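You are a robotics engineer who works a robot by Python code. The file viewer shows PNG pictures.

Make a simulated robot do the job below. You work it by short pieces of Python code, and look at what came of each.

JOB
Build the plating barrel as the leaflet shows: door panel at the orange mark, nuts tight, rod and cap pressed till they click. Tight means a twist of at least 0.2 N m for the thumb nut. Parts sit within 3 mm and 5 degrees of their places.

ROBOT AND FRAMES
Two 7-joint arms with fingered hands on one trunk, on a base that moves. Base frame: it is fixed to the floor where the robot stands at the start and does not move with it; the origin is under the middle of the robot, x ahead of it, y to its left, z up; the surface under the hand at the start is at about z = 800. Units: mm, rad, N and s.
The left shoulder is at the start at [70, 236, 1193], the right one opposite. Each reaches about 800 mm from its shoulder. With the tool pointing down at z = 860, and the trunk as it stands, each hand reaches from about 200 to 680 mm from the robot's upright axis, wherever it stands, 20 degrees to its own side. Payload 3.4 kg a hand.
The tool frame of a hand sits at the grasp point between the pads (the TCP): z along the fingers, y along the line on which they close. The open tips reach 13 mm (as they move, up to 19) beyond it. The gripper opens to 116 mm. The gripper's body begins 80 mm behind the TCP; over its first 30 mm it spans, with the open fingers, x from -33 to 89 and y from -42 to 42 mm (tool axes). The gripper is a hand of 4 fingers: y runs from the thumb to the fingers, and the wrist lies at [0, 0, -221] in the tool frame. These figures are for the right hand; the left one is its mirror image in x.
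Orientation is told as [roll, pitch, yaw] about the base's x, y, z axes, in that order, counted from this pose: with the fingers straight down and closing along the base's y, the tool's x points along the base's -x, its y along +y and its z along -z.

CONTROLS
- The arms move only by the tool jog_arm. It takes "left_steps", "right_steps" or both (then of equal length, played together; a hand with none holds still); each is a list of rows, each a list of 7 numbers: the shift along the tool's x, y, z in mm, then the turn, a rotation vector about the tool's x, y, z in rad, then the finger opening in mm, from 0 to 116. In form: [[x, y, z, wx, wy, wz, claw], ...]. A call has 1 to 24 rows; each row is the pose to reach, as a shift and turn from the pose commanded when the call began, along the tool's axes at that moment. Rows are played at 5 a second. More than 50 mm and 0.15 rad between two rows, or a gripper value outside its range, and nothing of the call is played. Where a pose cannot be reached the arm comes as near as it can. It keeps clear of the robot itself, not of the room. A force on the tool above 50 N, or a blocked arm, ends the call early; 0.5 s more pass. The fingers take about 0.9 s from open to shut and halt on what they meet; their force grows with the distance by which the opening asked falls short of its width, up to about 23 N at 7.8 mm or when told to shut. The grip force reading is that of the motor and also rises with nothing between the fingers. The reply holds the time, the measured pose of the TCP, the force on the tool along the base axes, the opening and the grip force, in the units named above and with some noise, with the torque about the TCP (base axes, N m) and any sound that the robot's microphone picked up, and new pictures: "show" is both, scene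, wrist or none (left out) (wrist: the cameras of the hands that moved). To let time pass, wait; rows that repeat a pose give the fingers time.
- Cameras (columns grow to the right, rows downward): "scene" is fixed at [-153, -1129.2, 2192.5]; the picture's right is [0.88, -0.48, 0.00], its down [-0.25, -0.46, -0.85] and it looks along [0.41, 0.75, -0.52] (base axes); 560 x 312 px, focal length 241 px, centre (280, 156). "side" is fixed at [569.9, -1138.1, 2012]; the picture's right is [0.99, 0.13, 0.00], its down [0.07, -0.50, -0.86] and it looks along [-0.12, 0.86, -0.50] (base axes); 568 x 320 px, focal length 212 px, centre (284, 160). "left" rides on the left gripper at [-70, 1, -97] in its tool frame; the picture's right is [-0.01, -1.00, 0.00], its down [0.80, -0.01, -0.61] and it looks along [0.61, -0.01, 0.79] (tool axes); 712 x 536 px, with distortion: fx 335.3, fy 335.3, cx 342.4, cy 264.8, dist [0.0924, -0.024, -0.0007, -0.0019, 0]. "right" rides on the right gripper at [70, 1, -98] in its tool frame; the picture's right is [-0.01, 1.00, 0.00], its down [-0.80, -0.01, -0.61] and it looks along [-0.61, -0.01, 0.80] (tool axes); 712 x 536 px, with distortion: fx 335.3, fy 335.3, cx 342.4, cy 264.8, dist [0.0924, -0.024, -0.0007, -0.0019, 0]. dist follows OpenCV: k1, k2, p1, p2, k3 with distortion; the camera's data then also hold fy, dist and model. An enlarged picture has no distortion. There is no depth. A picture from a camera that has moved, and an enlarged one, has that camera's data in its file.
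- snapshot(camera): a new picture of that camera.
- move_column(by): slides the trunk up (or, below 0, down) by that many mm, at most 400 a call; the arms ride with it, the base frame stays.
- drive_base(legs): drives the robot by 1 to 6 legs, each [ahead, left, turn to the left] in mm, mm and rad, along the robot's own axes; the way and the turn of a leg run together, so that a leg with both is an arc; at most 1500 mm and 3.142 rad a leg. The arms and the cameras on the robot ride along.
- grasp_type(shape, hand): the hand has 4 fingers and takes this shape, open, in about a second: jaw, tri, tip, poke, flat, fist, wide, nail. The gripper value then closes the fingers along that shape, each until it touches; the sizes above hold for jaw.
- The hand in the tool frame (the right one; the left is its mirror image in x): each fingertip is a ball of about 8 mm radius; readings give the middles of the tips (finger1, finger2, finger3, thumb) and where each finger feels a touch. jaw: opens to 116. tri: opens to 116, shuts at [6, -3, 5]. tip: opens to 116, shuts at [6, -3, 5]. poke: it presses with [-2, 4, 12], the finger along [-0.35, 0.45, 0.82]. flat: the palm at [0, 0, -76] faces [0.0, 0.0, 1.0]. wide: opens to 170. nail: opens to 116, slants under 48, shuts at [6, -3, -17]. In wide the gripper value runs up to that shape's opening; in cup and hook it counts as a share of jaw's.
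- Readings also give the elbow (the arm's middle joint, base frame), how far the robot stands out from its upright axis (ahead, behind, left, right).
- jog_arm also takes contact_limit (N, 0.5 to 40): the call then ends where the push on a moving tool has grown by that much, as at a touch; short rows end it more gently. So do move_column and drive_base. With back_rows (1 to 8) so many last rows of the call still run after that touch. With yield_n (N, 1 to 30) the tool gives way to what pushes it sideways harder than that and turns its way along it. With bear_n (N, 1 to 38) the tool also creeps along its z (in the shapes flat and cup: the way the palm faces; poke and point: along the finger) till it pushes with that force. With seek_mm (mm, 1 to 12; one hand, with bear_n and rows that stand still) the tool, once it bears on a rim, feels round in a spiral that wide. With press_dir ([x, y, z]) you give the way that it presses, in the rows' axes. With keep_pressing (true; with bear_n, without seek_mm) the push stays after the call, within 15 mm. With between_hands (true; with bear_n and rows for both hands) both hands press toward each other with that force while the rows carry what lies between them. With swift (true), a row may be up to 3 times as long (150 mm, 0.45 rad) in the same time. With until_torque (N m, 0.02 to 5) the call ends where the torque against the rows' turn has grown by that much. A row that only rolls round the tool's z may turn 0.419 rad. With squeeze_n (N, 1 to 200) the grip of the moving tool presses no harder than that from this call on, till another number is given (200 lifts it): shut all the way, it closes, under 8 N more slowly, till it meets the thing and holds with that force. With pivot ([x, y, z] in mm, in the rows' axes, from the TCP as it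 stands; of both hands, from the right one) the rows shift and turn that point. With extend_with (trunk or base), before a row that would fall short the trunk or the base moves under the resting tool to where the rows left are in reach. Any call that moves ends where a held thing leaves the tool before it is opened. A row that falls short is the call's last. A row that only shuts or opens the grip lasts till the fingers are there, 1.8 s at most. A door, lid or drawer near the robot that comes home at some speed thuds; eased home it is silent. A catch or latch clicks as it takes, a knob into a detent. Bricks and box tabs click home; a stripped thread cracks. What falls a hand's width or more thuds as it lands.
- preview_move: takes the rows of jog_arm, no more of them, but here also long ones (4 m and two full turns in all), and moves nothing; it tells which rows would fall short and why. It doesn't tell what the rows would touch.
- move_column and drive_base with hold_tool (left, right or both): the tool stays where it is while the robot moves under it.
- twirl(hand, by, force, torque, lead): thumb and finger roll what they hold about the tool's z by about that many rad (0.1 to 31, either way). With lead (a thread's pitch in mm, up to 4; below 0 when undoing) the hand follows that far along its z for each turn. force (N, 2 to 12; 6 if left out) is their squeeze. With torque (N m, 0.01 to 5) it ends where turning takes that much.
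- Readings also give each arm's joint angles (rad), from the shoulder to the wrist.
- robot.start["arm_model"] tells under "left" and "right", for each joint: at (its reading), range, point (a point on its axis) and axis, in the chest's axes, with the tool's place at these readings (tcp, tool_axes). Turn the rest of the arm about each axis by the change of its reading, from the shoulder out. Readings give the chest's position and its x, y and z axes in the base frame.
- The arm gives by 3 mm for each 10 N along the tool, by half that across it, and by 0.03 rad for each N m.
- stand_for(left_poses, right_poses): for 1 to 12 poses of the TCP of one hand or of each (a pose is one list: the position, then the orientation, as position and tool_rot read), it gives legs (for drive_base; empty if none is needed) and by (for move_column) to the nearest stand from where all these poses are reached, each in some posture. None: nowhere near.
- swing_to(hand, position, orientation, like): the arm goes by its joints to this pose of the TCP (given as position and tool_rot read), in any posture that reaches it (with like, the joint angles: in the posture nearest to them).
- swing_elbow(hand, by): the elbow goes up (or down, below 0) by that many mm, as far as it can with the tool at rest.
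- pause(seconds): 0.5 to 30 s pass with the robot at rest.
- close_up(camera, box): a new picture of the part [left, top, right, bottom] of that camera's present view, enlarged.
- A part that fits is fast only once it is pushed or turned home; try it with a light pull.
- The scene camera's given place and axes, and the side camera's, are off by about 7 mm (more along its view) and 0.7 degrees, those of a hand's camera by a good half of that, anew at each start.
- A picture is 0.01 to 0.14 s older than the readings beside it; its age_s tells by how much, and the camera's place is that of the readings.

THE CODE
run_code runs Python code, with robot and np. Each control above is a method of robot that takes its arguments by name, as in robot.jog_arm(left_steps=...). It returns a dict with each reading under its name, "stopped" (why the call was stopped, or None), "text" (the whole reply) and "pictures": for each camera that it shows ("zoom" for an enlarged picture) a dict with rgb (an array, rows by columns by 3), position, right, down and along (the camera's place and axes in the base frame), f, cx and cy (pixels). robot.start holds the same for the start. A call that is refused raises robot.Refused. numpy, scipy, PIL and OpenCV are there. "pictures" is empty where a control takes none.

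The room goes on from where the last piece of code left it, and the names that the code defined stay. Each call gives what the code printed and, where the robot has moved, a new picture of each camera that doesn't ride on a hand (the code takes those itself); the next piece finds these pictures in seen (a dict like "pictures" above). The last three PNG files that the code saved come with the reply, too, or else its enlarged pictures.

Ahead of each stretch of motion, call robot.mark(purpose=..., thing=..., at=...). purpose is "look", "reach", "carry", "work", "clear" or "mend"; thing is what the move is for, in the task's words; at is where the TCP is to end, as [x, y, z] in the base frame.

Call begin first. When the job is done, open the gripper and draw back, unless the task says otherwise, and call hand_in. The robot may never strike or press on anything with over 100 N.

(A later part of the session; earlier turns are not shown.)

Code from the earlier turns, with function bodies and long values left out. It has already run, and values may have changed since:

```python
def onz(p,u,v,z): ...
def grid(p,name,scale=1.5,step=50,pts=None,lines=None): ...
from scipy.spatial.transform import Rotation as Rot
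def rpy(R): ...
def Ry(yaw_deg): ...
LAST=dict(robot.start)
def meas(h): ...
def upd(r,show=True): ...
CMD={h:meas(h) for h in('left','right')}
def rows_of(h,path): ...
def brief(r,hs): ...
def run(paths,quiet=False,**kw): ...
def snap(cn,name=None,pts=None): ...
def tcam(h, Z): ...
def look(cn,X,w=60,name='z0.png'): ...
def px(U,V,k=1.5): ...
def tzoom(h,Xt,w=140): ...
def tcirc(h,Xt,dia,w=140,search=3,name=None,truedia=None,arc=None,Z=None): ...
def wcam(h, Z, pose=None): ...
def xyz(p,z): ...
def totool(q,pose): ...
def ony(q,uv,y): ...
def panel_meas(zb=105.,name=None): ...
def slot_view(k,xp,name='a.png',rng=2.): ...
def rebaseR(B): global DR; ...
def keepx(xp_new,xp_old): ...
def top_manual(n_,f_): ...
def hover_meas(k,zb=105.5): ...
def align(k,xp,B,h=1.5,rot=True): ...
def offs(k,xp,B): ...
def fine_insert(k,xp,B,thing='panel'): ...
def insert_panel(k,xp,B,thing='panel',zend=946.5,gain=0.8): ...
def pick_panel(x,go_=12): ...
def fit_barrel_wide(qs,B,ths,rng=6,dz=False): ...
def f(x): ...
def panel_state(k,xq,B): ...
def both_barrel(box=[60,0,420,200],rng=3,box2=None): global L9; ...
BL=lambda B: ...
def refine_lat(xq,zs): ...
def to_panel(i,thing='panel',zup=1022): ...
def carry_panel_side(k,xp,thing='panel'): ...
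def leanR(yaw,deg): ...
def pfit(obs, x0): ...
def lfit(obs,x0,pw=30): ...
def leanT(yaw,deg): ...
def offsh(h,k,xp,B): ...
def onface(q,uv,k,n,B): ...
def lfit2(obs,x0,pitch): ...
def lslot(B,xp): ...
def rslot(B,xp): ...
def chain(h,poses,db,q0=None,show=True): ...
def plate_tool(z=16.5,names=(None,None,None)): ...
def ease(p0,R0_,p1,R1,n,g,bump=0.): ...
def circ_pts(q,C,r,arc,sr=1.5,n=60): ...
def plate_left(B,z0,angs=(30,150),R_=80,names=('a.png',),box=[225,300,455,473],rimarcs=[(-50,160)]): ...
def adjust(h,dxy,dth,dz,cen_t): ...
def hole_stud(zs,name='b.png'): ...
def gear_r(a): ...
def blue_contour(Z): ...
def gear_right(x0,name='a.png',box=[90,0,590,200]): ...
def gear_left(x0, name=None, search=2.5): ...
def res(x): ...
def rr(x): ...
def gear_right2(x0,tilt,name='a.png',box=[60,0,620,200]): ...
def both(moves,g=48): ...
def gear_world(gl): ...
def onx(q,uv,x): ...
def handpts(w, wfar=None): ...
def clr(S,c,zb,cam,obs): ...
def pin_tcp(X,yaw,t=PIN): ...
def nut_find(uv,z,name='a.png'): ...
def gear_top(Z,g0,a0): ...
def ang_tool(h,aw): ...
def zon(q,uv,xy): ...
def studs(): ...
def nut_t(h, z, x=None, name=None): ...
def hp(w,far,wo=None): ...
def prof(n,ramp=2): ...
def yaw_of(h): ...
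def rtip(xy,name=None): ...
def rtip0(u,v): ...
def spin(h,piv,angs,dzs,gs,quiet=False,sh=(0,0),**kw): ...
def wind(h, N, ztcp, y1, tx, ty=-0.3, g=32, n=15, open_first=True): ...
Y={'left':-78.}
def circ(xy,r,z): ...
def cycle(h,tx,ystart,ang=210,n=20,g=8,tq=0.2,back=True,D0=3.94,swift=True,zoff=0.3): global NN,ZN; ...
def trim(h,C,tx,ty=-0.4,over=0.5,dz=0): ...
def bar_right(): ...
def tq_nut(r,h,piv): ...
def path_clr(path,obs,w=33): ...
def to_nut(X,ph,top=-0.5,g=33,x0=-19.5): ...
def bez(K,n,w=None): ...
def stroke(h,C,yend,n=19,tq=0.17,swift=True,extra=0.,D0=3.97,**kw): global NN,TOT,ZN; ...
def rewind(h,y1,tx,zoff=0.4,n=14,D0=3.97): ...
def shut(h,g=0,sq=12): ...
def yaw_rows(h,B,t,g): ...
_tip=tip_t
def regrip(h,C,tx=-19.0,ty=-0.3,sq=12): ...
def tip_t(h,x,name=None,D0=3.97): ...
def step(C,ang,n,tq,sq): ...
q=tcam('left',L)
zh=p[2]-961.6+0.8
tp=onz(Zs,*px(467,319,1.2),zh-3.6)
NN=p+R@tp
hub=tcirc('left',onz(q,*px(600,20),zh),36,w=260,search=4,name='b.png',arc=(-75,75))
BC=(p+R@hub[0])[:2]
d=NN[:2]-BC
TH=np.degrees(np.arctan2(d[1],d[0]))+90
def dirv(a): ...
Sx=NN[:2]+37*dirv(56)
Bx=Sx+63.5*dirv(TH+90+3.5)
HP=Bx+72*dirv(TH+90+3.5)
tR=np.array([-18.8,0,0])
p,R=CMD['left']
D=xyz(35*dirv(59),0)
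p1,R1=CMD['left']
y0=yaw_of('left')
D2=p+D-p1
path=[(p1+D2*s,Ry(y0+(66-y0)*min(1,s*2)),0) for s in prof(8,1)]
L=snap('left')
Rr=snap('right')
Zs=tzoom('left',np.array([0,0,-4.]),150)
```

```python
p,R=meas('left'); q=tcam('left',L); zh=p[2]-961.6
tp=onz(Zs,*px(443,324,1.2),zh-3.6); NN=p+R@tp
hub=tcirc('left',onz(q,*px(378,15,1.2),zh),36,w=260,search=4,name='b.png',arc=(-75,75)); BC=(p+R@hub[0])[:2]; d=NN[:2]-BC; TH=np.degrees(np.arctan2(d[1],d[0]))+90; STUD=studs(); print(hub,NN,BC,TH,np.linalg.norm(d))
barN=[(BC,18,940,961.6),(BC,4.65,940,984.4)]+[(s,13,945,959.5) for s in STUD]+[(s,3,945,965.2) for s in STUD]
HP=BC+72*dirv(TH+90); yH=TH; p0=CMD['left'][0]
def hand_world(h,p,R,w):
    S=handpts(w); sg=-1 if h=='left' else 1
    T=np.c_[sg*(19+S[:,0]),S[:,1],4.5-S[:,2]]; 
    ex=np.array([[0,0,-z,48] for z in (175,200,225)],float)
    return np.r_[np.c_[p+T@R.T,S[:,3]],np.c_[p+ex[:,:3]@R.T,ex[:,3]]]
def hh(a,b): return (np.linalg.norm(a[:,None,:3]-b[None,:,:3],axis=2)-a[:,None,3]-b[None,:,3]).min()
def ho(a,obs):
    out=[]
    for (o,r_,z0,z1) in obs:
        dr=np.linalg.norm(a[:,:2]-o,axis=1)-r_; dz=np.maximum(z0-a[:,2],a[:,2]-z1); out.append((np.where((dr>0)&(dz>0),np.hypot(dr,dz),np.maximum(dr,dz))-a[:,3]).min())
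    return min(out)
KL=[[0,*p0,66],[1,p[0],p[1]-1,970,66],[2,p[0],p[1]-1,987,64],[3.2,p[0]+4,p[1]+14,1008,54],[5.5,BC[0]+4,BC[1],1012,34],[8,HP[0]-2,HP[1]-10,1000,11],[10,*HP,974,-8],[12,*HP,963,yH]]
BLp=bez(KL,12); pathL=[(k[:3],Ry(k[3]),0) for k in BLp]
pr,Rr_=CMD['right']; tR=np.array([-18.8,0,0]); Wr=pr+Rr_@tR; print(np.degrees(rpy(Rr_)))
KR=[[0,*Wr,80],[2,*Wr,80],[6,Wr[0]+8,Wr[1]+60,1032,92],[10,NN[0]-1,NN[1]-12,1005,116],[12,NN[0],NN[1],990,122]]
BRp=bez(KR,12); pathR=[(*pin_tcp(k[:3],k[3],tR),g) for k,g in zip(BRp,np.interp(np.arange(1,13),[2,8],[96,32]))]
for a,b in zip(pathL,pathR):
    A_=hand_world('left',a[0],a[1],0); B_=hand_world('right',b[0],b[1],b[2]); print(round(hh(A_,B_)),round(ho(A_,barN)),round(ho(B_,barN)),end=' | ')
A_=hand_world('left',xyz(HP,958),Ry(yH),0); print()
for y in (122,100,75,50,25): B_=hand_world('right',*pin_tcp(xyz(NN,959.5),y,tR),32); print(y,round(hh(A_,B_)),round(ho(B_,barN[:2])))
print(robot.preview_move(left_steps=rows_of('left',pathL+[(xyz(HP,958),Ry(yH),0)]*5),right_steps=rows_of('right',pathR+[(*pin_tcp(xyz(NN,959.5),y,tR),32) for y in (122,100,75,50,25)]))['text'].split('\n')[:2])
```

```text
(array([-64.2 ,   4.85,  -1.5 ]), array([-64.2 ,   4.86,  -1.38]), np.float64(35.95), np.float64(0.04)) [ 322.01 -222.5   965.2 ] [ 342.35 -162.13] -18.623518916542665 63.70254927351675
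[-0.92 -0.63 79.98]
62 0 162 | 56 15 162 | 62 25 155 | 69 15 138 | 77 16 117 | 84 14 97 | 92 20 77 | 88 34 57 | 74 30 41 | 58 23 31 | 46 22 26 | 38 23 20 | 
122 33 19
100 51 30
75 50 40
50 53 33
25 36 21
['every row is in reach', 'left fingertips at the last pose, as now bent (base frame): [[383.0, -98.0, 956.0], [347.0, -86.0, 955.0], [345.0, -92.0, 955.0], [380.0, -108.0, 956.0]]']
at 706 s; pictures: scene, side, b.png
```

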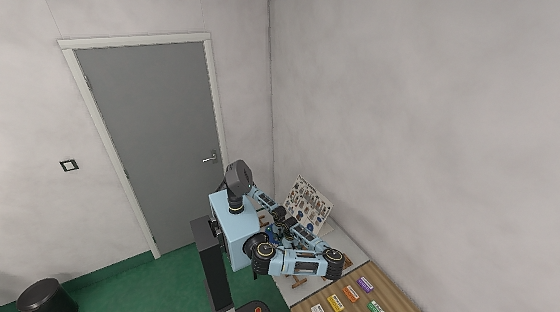

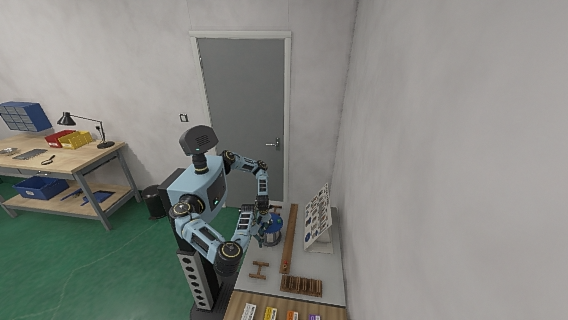

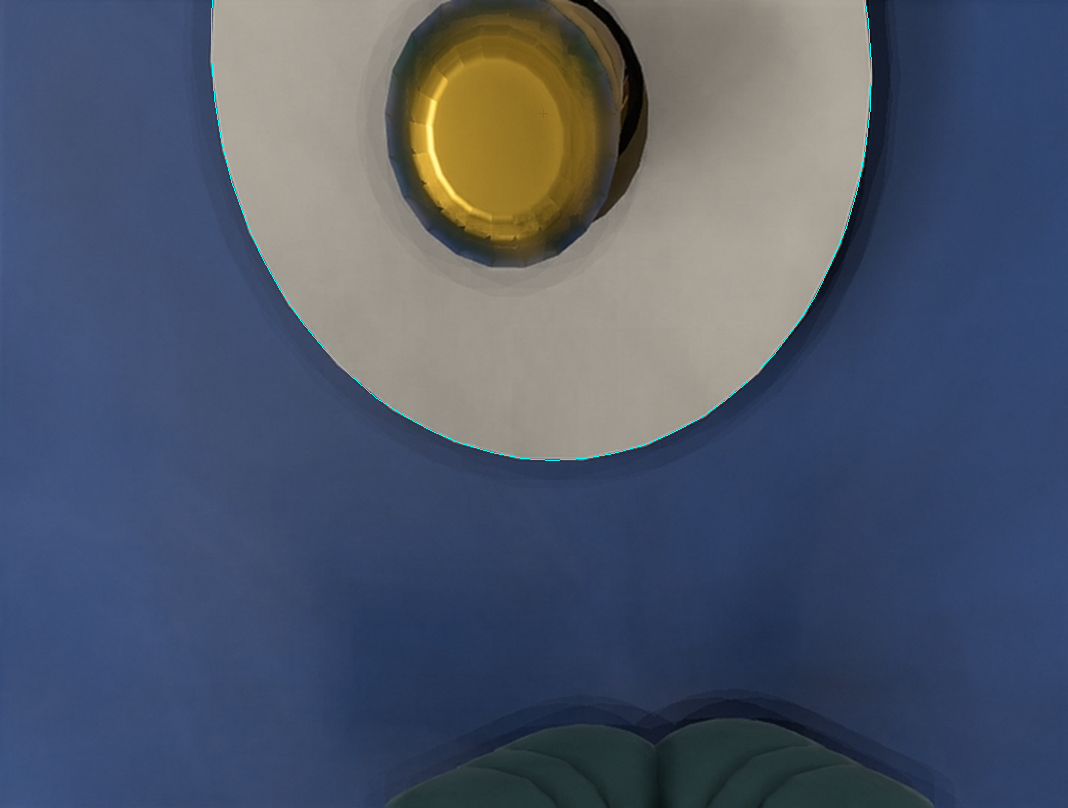

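```python
robot.mark(purpose='reach',thing='thumb nut 3',at=pin_tcp(xyz(NN,959.5),122,tR)[0].round().tolist())
r=run({'left':pathL,'right':pathR},swift=True); Y['right']=122.; Y['left']=yH
Rr=snap('right'); grid(Rr,'b.png',1.5,50); L=snap('left'); grid(L,'c.png',1.2,50)
C,dd=_tip('right',-18.8,name='a.png'); print(C,dd,r['right_fingertips'])
```

```text
left p [363.9, -94.8, 963.5] rot [0.34, 0.23, -18.68] F [-0.1, 0.2, 0.1] T [-0.02, 0.0, 0.03] w 0.2 gf 17.2 q [0.925, 1.107, -1.447, 2.07, -2.054, 1.319, -0.888]
right p [331.4, -238.1, 988.9] rot [0.23, -0.06, 121.87] F [0.3, 0.0, 0.3] T [0.03, -0.03, 0.02] w 30.7 gf 0.1 q [1.319, -0.024, -1.813, 1.573, -1.829, 1.342, 1.1]
  > left joints allow a turn about the tool's z of: [2.094, -4.014]
  > right joints allow a turn about the tool's z of: [2.269, -4.014]
[-18.79   0.7   23.69] 3.99 [[19.1, 23.5, 4.5], [-19.2, 23.1, 5.1], [-18.5, -24.3, 5.1], [19.0, -24.1, 5.2]]
at 709 s; pictures: scene, side, b.png, c.png, a.png
```

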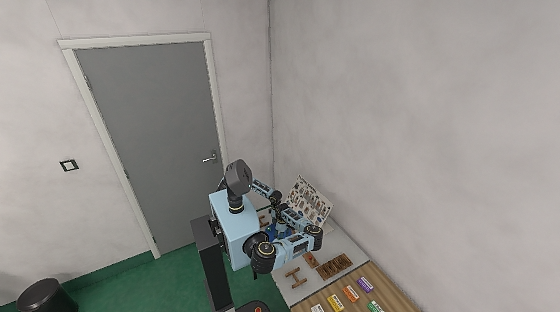

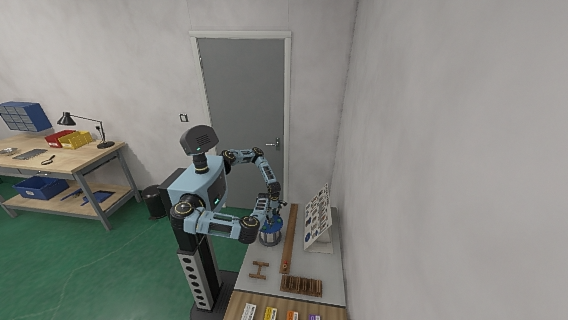

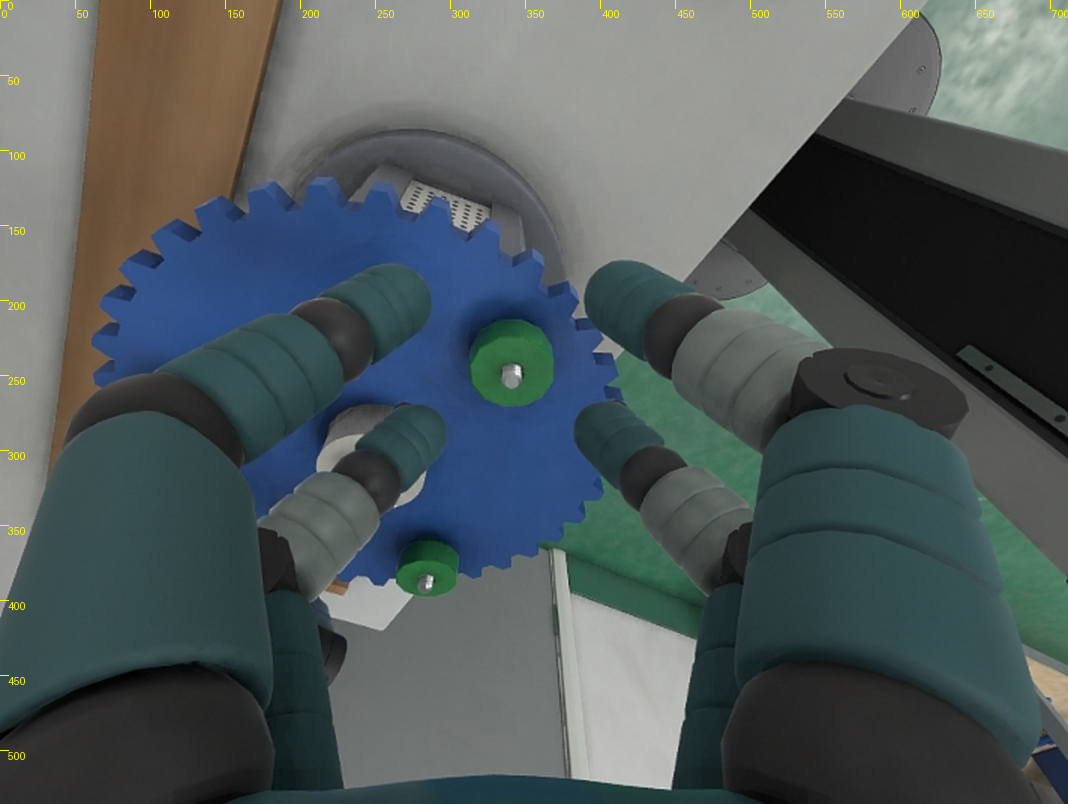

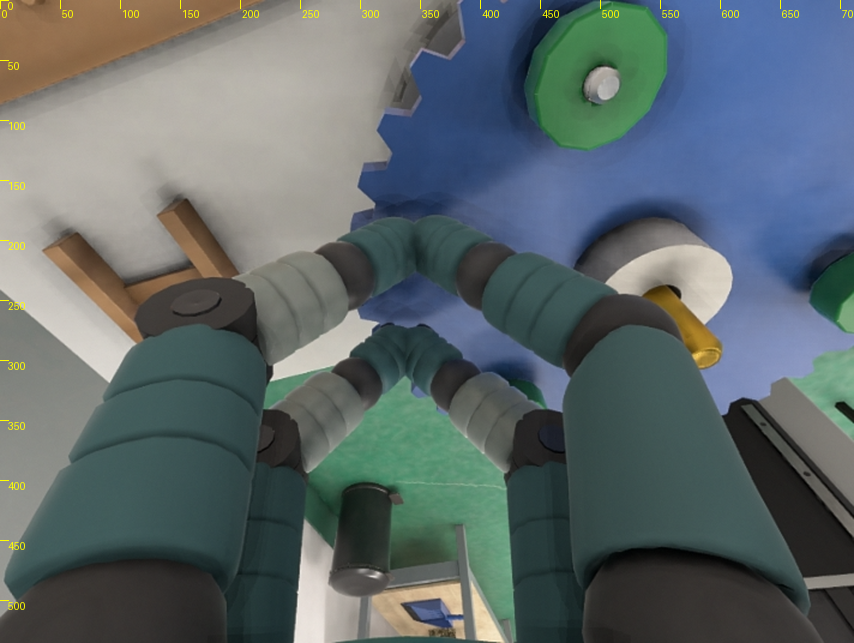

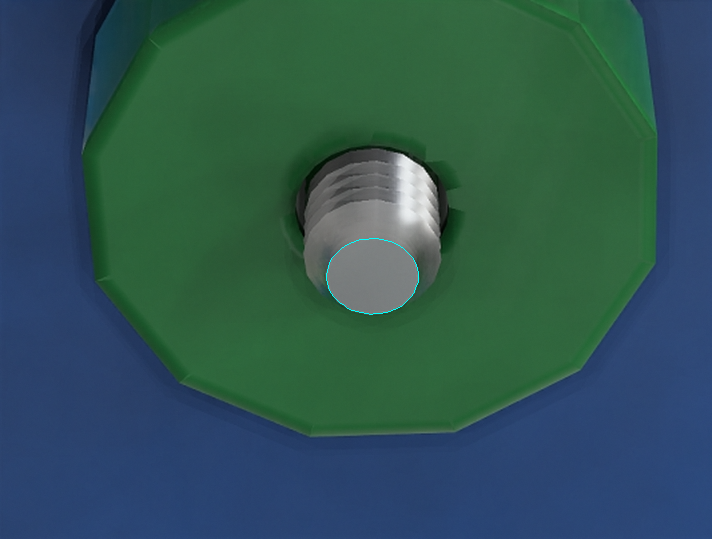

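```python
robot.mark(purpose='work',thing='barrel (hold down)',at=xyz(HP,957).round().tolist())
r=robot.jog_arm(left_steps=[[0,0,0,0,0,0,0]]*6,bear_n=14,keep_pressing=True); upd(r,False); brief(r,['left']); CMD['left']=meas('left'); print(r['left_fingertips'])
C,dd=_tip('right',-18.8,name='a.png'); print(C,dd)
L=snap('left'); grid(L,'c.png',1.2,50)
```

```text
left p [364.6, -90.7, 956.8] rot [0.29, 0.17, -18.51] F [-0.4, 5.4, 14.7] T [0.04, 0.15, -0.04] w 0.0 gf 14.9 q [0.913, 1.1, -1.45, 2.044, -2.059, 1.302, -0.899]
  > left_mean force: [-0.77, -1.11, 11.55]
  > left_still pressing with: 14
  > right_mean force: [0.07, -0.13, 0.0]
  > left joints allow a turn about the tool's z of: [2.094, -4.014]
[[-18.7, 6.9, 4.0], [19.6, 7.2, 5.1], [19.0, -5.2, 3.9], [-18.0, -6.4, 5.1]]
Traceback (most recent call last):
  File "code256", line 3, in <module>
    C,dd=_tip('right',-18.8,name='a.png'); print(C,dd)
         ~~~~^^^^^^^^^^^^^^^^^^^^^^^^^^^^
  File "code201", line 11, in tip_t
    C=best[1]; r=D0/2
      ~~~~^^^
TypeError: 'NoneType' object is not subscriptable
at 711 s; pictures: scene, side, 1461_zoom.png
```

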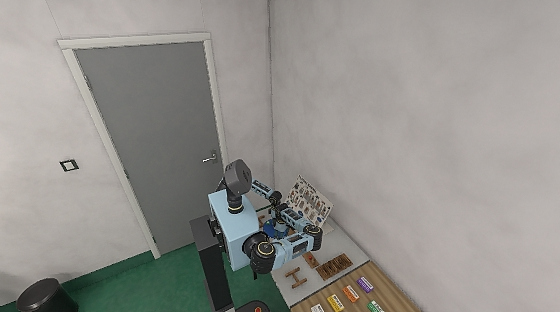

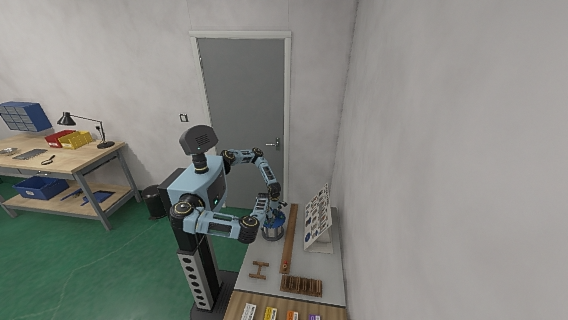

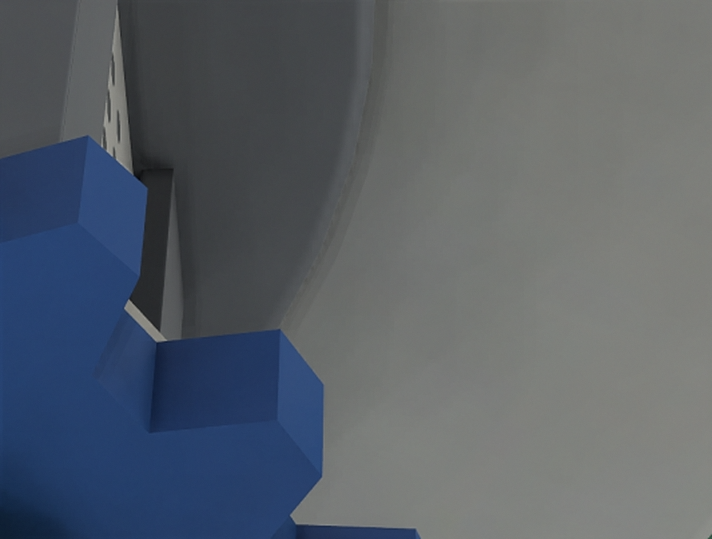

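```python
Rr=snap('right'); grid(Rr,'b.png',1.5,50); L=snap('left'); grid(L,'c.png',1.5,50)
Z=look('side',[350,-140,890],80,'a.png')
```

```text
at 711 s; pictures: b.png, c.png, a.png
```

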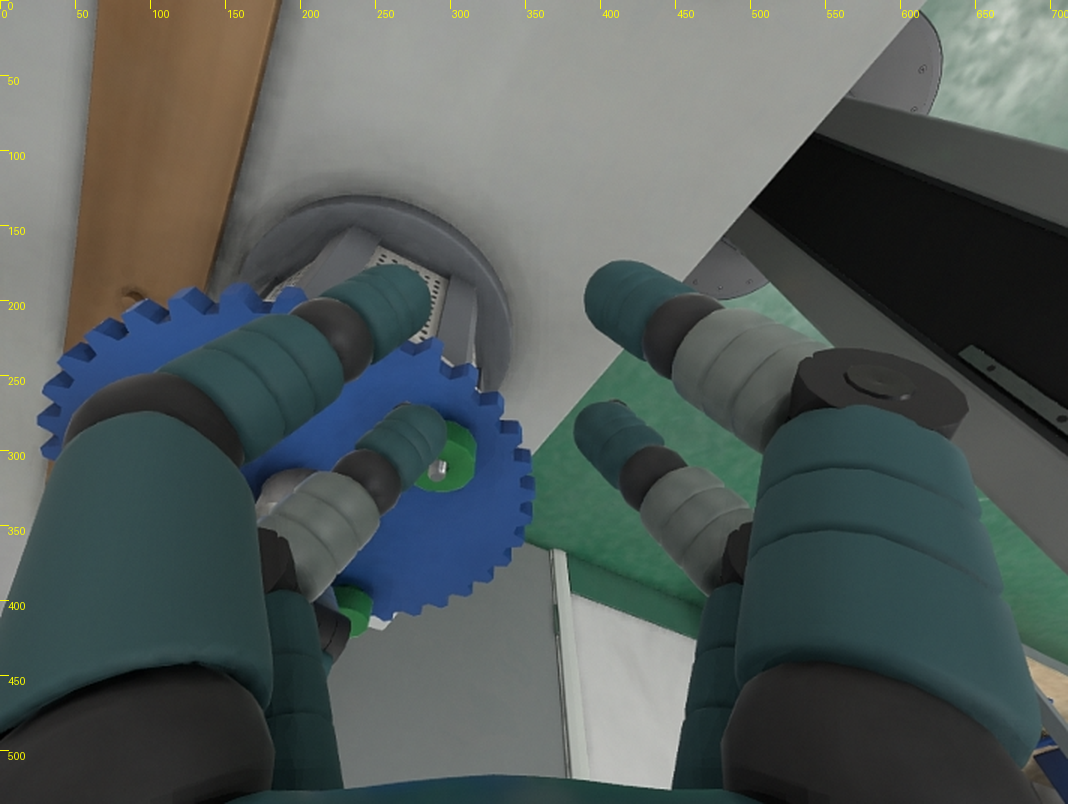

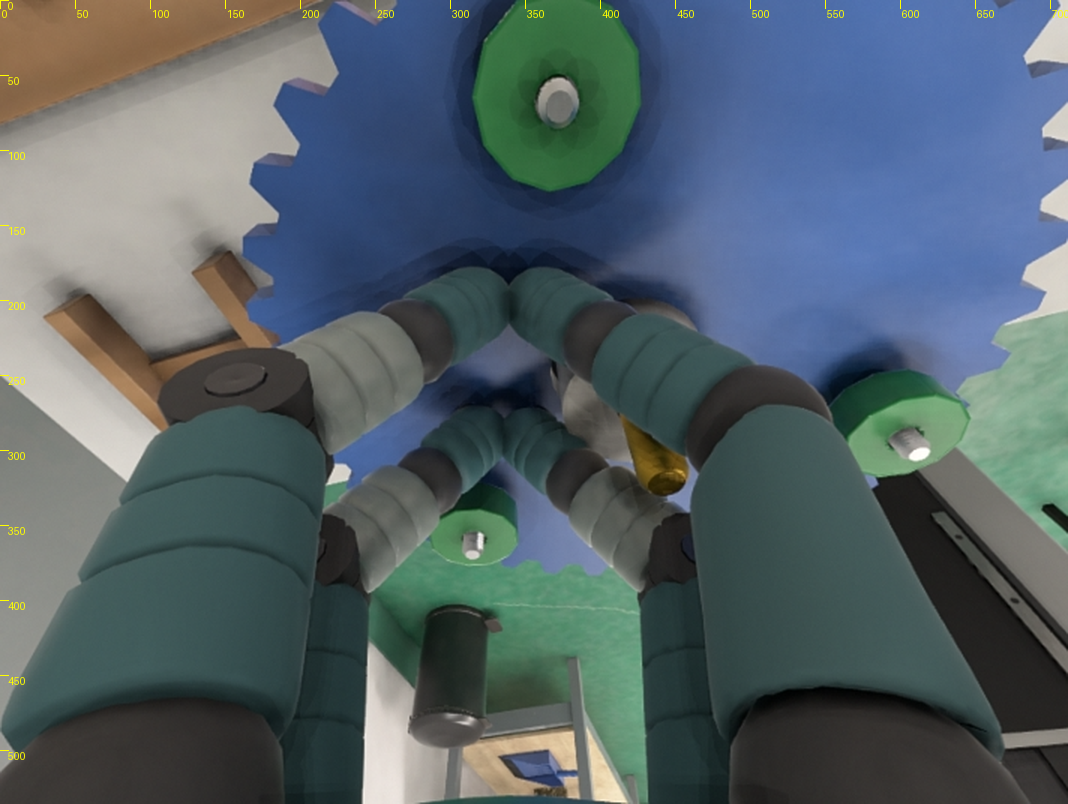

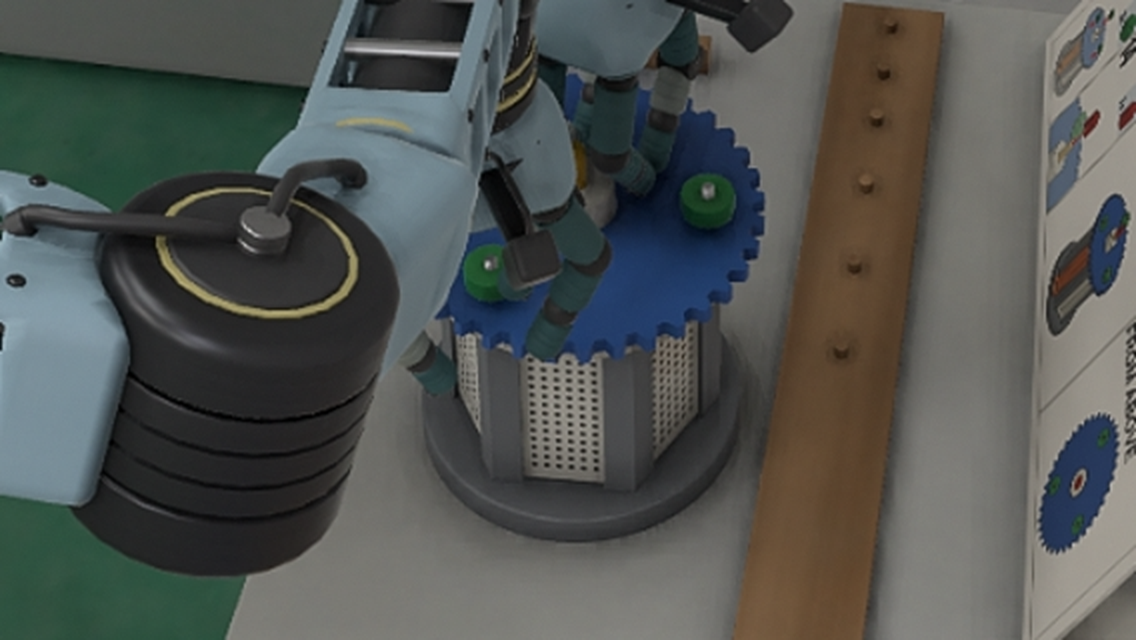

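```python
p,R=meas('left'); q=tcam('left',L); zt=p[2]-965.2; T3=[]
for i,uv in enumerate(((560,108),(474,550),(918,452))):
    X0=onz(q,*px(*uv),zt); Z=tzoom('left',X0,60); C,C2,dd,e=tcirc('left',X0,3.95,search=2,Z=Z,name='abc'[i]+'.png'); T3.append(C); print(C,dd,e,p+R@C)
T3=np.array(T3); print([round(np.linalg.norm(T3[i]-T3[(i+1)%3]),1) for i in range(3)]); c=T3.mean(0); BC=(p+R@c)[:2]; d=R@(T3[0]-T3[1]); TH=np.degrees(np.arctan2(d[1],d[0])); print(c,BC,TH)
print(LAST['text'])
```

```text
[-57.71  -6.98  -8.4 ] 5.47 0.08 [ 417.12 -115.69  964.99]
[52.39  9.6  -8.4 ] 3.96 0.0 [317.97 -65.02 965.41]
[ 12.93 -94.14  -8.4 ] 4.0 0.0 [ 322.47 -175.91  964.77]
[np.float64(111.3), np.float64(111.0), np.float64(112.2)]
[  2.54 -30.51  -8.4 ] [ 352.52 -118.87] -27.07110288968417
time: 711.3
left_position: [364.6, -90.7, 956.8]
left_tool_rot: [0.005, 0.003, -0.323]
left_ft_force: [-0.4, 5.4, 14.7]
left_mean force: [-0.77, -1.11, 11.55]
left_still pressing with: 14
left_wrist_torque: [0.04, 0.15, -0.04]
left_gripper_width: 0.0
left_grasp_force: 14.9
left_shape: tip
left_fingertips: [[-18.7, 6.9, 4.0], [19.6, 7.2, 5.1], [19.0, -5.2, 3.9], [-18.0, -6.4, 5.1]]
left_joint angles: [0.913, 1.1, -1.45, 2.044, -2.059, 1.302, -0.899]
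left_elbow: [185.9, 131.3, 1275.0]
right_position: [331.1, -236.8, 988.6]
right_tool_rot: [0.002, 0.001, 2.127]
right_ft_force: [-0.3, 0.1, 0.3]
right_mean force: [0.07, -0.13, 0.0]
right_wrist_torque: [-0.05, 0.01, 0.01]
right_gripper_width: 30.7
right_grasp_force: 0.1
right_shape: tip
right_fingertips: [[19.1, 23.5, 4.5], [-19.2, 23.1, 5.1], [-18.5, -24.3, 5.1], [19.0, -24.1, 5.2]]
right_joint angles: [1.318, -0.024, -1.813, 1.569, -1.829, 1.34, 1.098]
right_elbow: [327.9, -535.6, 1288.5]
left joints allow a turn about the tool's z of: [2.094, -4.014]
trunk travel left (down, up): [-869.0, 71.0]
robot x, y, heading: [-5.9, -332.7, 0.005]
stands out: [464.0, 263.0, 536.0, 290.0]
chest position: [-5.2, -330.8, 1360.9]
chest axes: [[1.0, -0.0013, -0.0008], [0.0013, 1.0, -0.0023], [0.0008, 0.0023, 1.0]]
at 711 s; pictures: a.png, b.png, c.png
```

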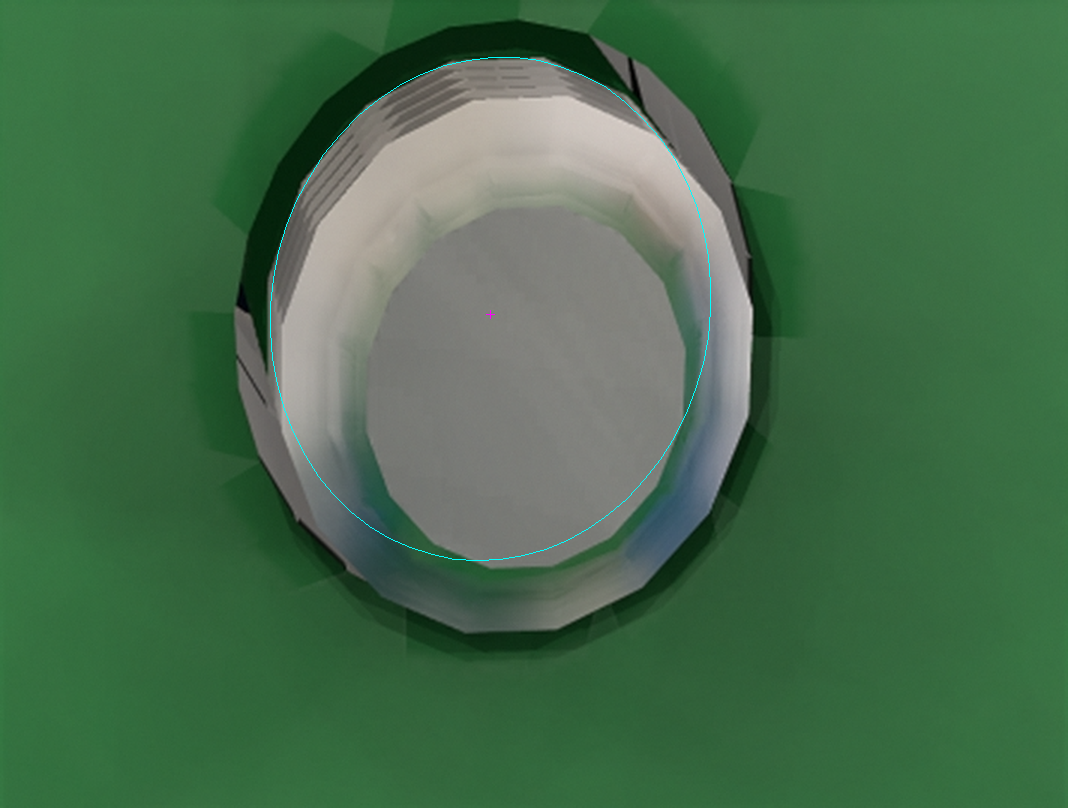

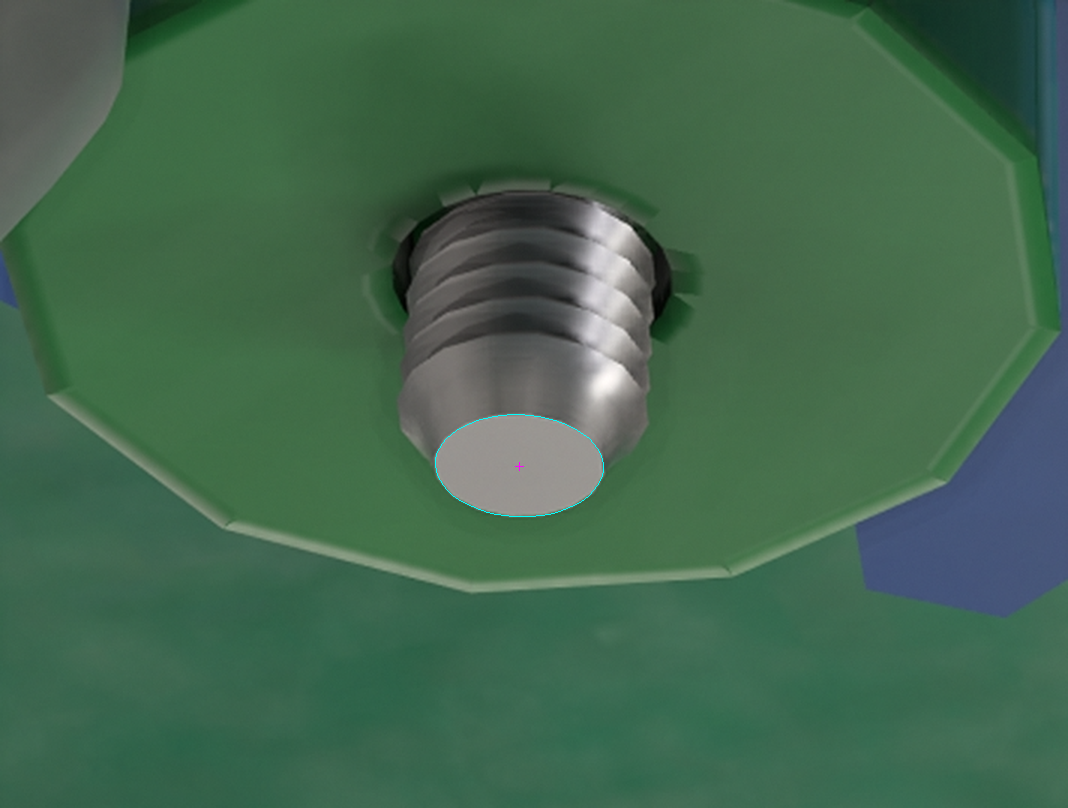

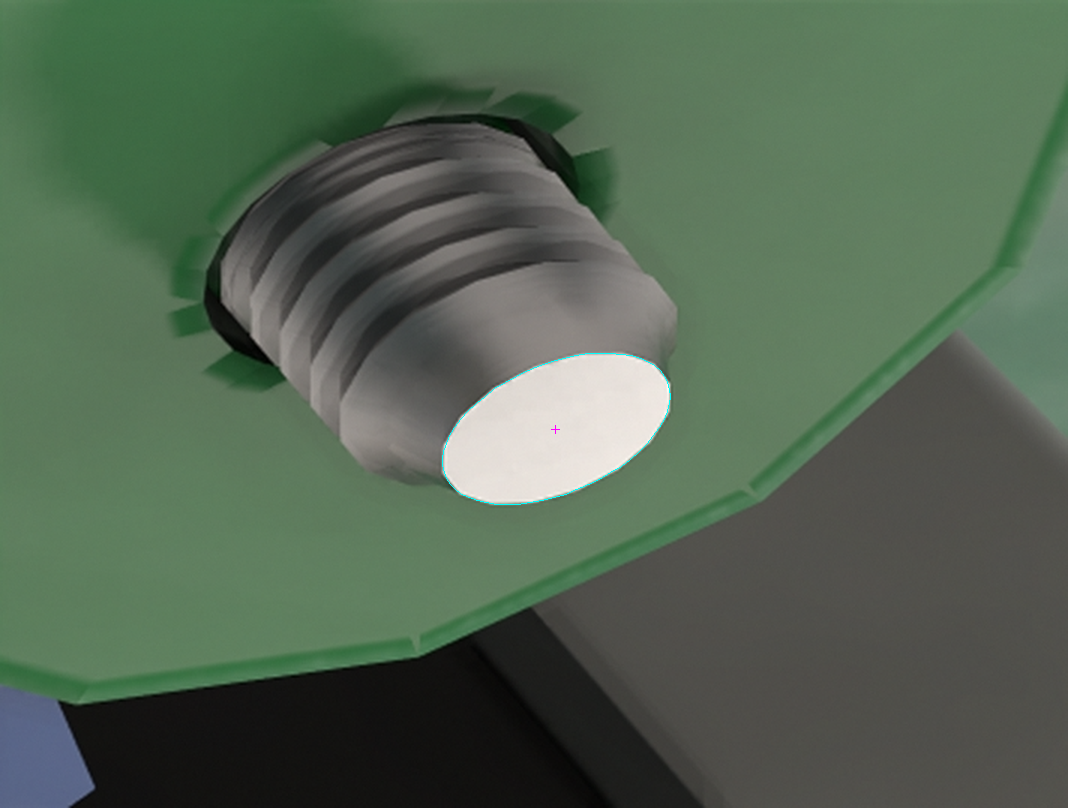

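```python
pL,RL=meas('left'); NN=pL+RL@np.array([12.7,-93.2,-8.4]); STUD=studs(); print(NN,STUD)
barN=[(BC,18,940,961.6),(BC,4.65,940,984.4)]+[(s,13,945,959.5) for s in STUD]+[(s,3,945,965.2) for s in STUD]
pv_=np.array([0,5,12.]); 
for a in (0,15,20,25):
    Rt=RL@Rot.from_rotvec([np.radians(a),0,0]).as_matrix(); pt=pL+RL@pv_-Rt@pv_
    A_=hand_world('left',pt,Rt,0)
    print(a,'wrist',np.round(pt+Rt@[0,0,-221]),'obs',round(ho(A_,barN),1),[(y,round(hh(A_,hand_world('right',*pin_tcp(xyz(NN,959.5),y,tR),32)))) for y in (115,100,80,63,45,25)],'hover',round(hh(A_,hand_world('right',*pin_tcp(xyz(NN,985),105,tR),32))))
print([round(ho(hand_world('right',*pin_tcp(xyz(NN,959.5),y,tR),32),barN[:2])) for y in (115,100,80,63,45,25)])
print(robot.preview_move(left_steps=[[0,0,0,0.4,0,0,0]])['text'].split('\n')[0])
chain('right',[pin_tcp(xyz(NN,z),y,tR) for z,y in ((985,105),(960,105),(960,65),(960,25))],np.zeros(3));
```

```text
[ 322.98 -175.1   964.77] [array([ 415.94, -115.63]), array([318.  , -65.57]), array([ 323.62, -175.42])]
0 wrist [ 365.  -92. 1178.] obs -3.1 [(115, -6), (100, 6), (80, 8), (63, 9), (45, 11), (25, 8)] hover 10
15 wrist [ 384.  -35. 1171.] obs 2.0 [(115, 7), (100, 20), (80, 36), (63, 38), (45, 33), (25, 17)] hover 19
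20 wrist [ 390.  -16. 1166.] obs 3.6 [(115, 13), (100, 25), (80, 41), (63, 47), (45, 37), (25, 21)] hover 22
25 wrist [ 396.    2. 1159.] obs 5.0 [(115, 18), (100, 30), (80, 46), (63, 53), (45, 41), (25, 25)] hover 26
[18, 25, 34, 41, 35, 25]
every row is in reach
right [ 328. -193.  985.] yaw 105 err 0.0 0.000 margin 0.22 j2 [ 1.23 -0.18 -1.75  1.38 -1.88  1.4   1.35] elbow [ 310. -489. 1270.]
right [ 328. -193.  960.] yaw 105 err 0.0 0.000 margin 0.21 j2 [ 1.16 -0.19 -1.75  1.32 -1.95  1.38  1.32] elbow [ 302. -487. 1251.]
right [ 315. -192.  960.] yaw 65 err 0.0 0.000 margin 0.22 j2 [ 1.11 -0.18 -1.72  1.36 -2.    1.42  2.04] elbow [ 297. -488. 1241.]
right [ 306. -183.  960.] yaw 25 err 0.0 0.000 margin 0.20 j2 [ 1.   -0.2  -1.63  1.35 -2.12  1.5   2.72] elbow [ 283. -482. 1219.]
at 711 s; pictures: scene, side
```

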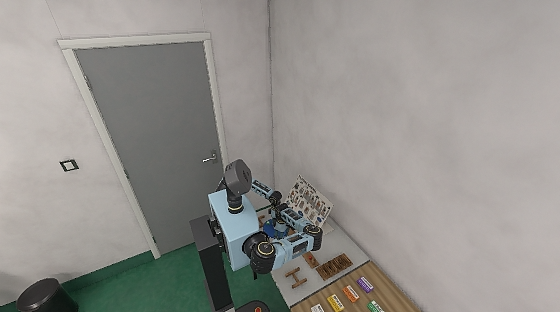

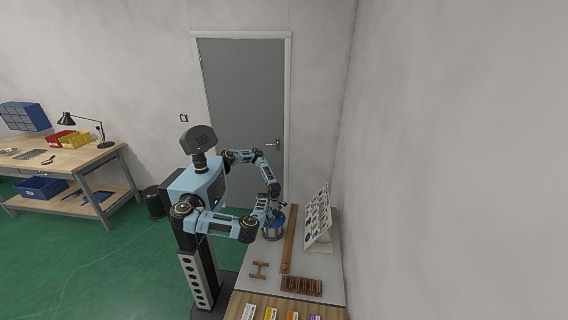

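```python
robot.mark(purpose='work',thing='barrel (hold down)',at=(pL+[1,4,0]).round().tolist())
rows=[[0,0,0,a,0,0,0] for a in (0.06,0.15,0.25,0.32,0.35)]
r=robot.jog_arm(left_steps=rows,pivot=[0,3,12],bear_n=11,press_dir=[0,0,1],keep_pressing=True); upd(r,False); brief(r,['left']); CMD['left']=meas('left'); print(r['left_fingertips'])
Rr=snap('right'); grid(Rr,'b.png',1.5,50); L=snap('left'); grid(L,'c.png',1.2,50)
```

```text
left p [365.2, -94.1, 957.0] rot [-20.4, 0.46, -18.33] F [-3.1, -2.5, 20.4] T [-0.6, 0.61, 0.16] w 0.0 gf 16.9 q [0.85, 1.196, -1.367, 1.878, -1.6, 1.096, -1.312]
  > left_still pressing with: 11
  > left joints allow a turn about the tool's z of: [1.571, -4.189]
[[-19.3, -1.7, 0.0], [18.3, 4.0, 5.0], [19.3, -2.2, 0.6], [-17.8, -7.8, 5.9]]
at 714 s; pictures: scene, side, b.png, c.png
```

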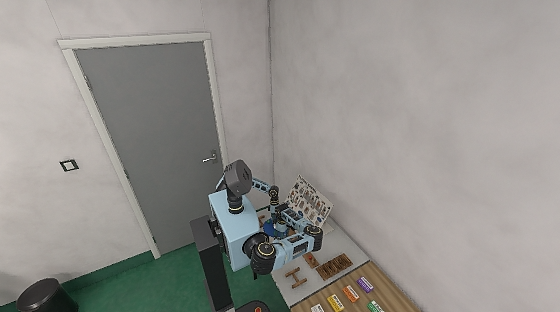

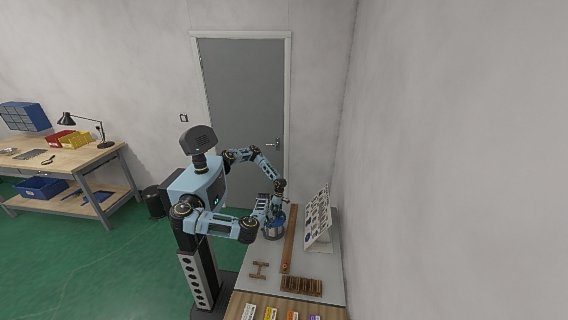

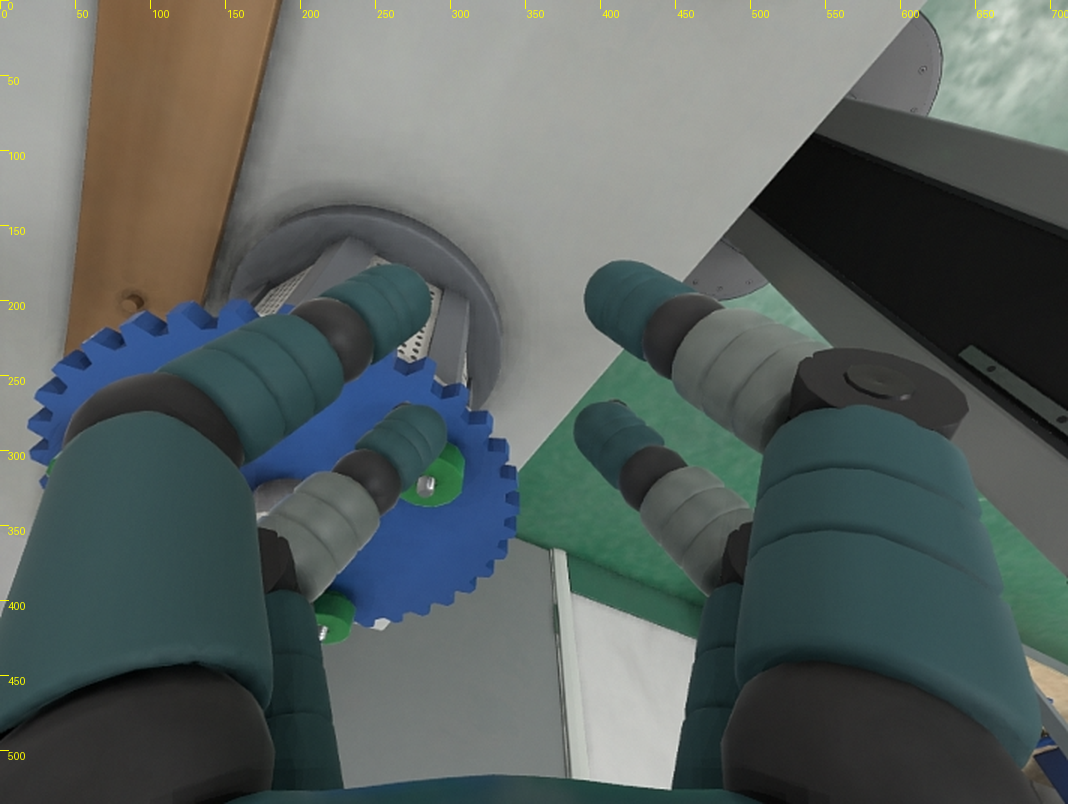

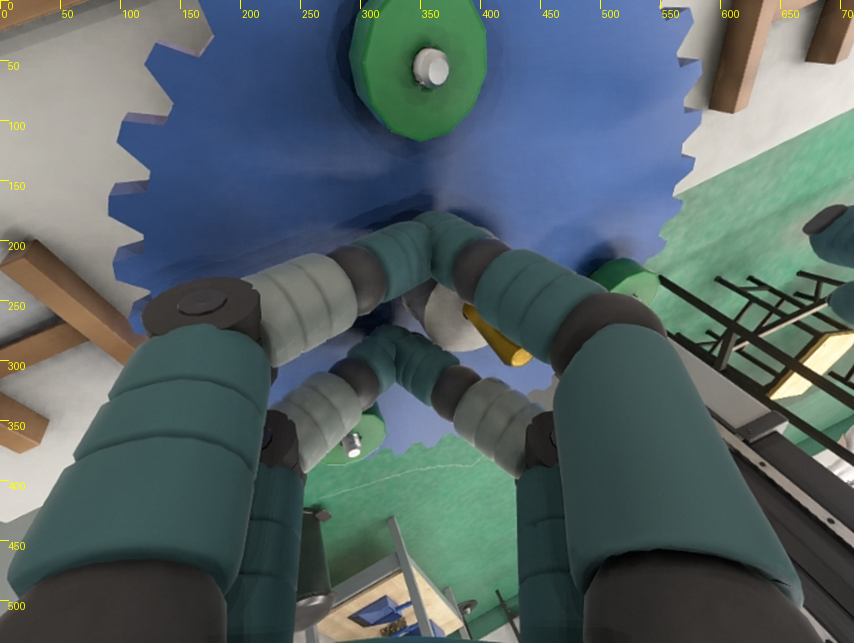

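```python
qr=wcam('right',Rr); NN=onz(qr,*px(426,487),965.2); s2w=onz(qr,*px(322,634),965.2); d=s2w-NN; TH=np.degrees(np.arctan2(d[1],d[0]))-120; BC=NN[:2]+63.5*dirv(TH+90); STUD=studs(); print(NN,s2w,np.linalg.norm(d),TH,BC)
barN=[(BC,18,940,961.6),(BC,4.65,940,984.4)]+[(s,13,945,959.5) for s in STUD]+[(s,3,945,965.2) for s in STUD]
pL,RL=CMD['left']; o=xyz(dirv(71.5),0); up=np.array([0,0,1.])
KL=[[0,*pL],[1,*(pL+1.5*o+6*up)],[2,*(pL+6*o+20*up)],[4,*(pL+35*o+58*up)],[7,*(pL+85*o+90*up)]]
pathL=[(k,RL,g) for k,g in zip(bez(KL,7),(0,0,0,10,35,60,60))]
pr,Rr_=CMD['right']; Wr=pr+Rr_@tR
KR=[[0,*Wr,122],[2,*Wr,122],[5,NN[0]-1,NN[1]-14,990,108],[7,NN[0],NN[1],984,100]]
pathR=[(*pin_tcp(k[:3],k[3],tR),32) for k in bez(KR,7)]
for a,b in zip(pathL,pathR):
    A_=hand_world('left',*a); B_=hand_world('right',*b); print(round(hh(A_,B_)),round(ho(A_,barN)),round(ho(B_,barN)),end=' | ')
tx=robot.preview_move(left_steps=rows_of('left',pathL+pathL[-1:]),right_steps=rows_of('right',pathR+[(*pin_tcp(xyz(NN,959),100,tR),32)]))['text'].split('\n')[0]; print(tx); assert 'every' in tx
robot.mark(purpose='mend',thing='thumb nut 3',at=pin_tcp(xyz(NN,959.5),100,tR)[0].round().tolist())
r=run({'left':pathL,'right':pathR}); Y['right']=100.
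Rr=snap('right'); grid(Rr,'b.png',1.2,50); L=snap('left'); grid(L,'c.png',1.2,50)
C,dd=tip_t('right',-18.8,name='a.png'); print(C,dd)
```

```text
[ 323.81 -169.31  965.2 ] [322.91 -61.96 965.2 ] 107.35616486113581 -29.521806908503493 [ 355.1  -114.06]
50 -5 33 | 52 8 33 | 60 24 28 | 67 44 22 | 66 58 20 | 64 73 18 | 74 90 15 | every row is in reach
left p [392.6, -10.0, 1044.2] rot [-19.88, -0.06, -18.45] F [-0.4, 0.9, -0.8] T [0.03, -0.01, 0.03] w 59.2 gf 0.1 q [0.962, 1.375, -1.229, 1.838, -1.398, 1.318, -1.513]
right p [326.6, -186.4, 984.5] rot [0.23, 0.17, 100.27] F [0.9, -0.5, -0.2] T [-0.06, 0.0, -0.04] w 30.7 gf 0.1 q [1.257, -0.213, -1.784, 1.346, -1.841, 1.37, 1.438]
  > left joints allow a turn about the tool's z of: [1.396, -4.538]
  > right joints allow a turn about the tool's z of: [1.571, -4.363]
[-19.3  -0.6  18.8] None
at 721 s; pictures: scene, side, b.png, c.png
```

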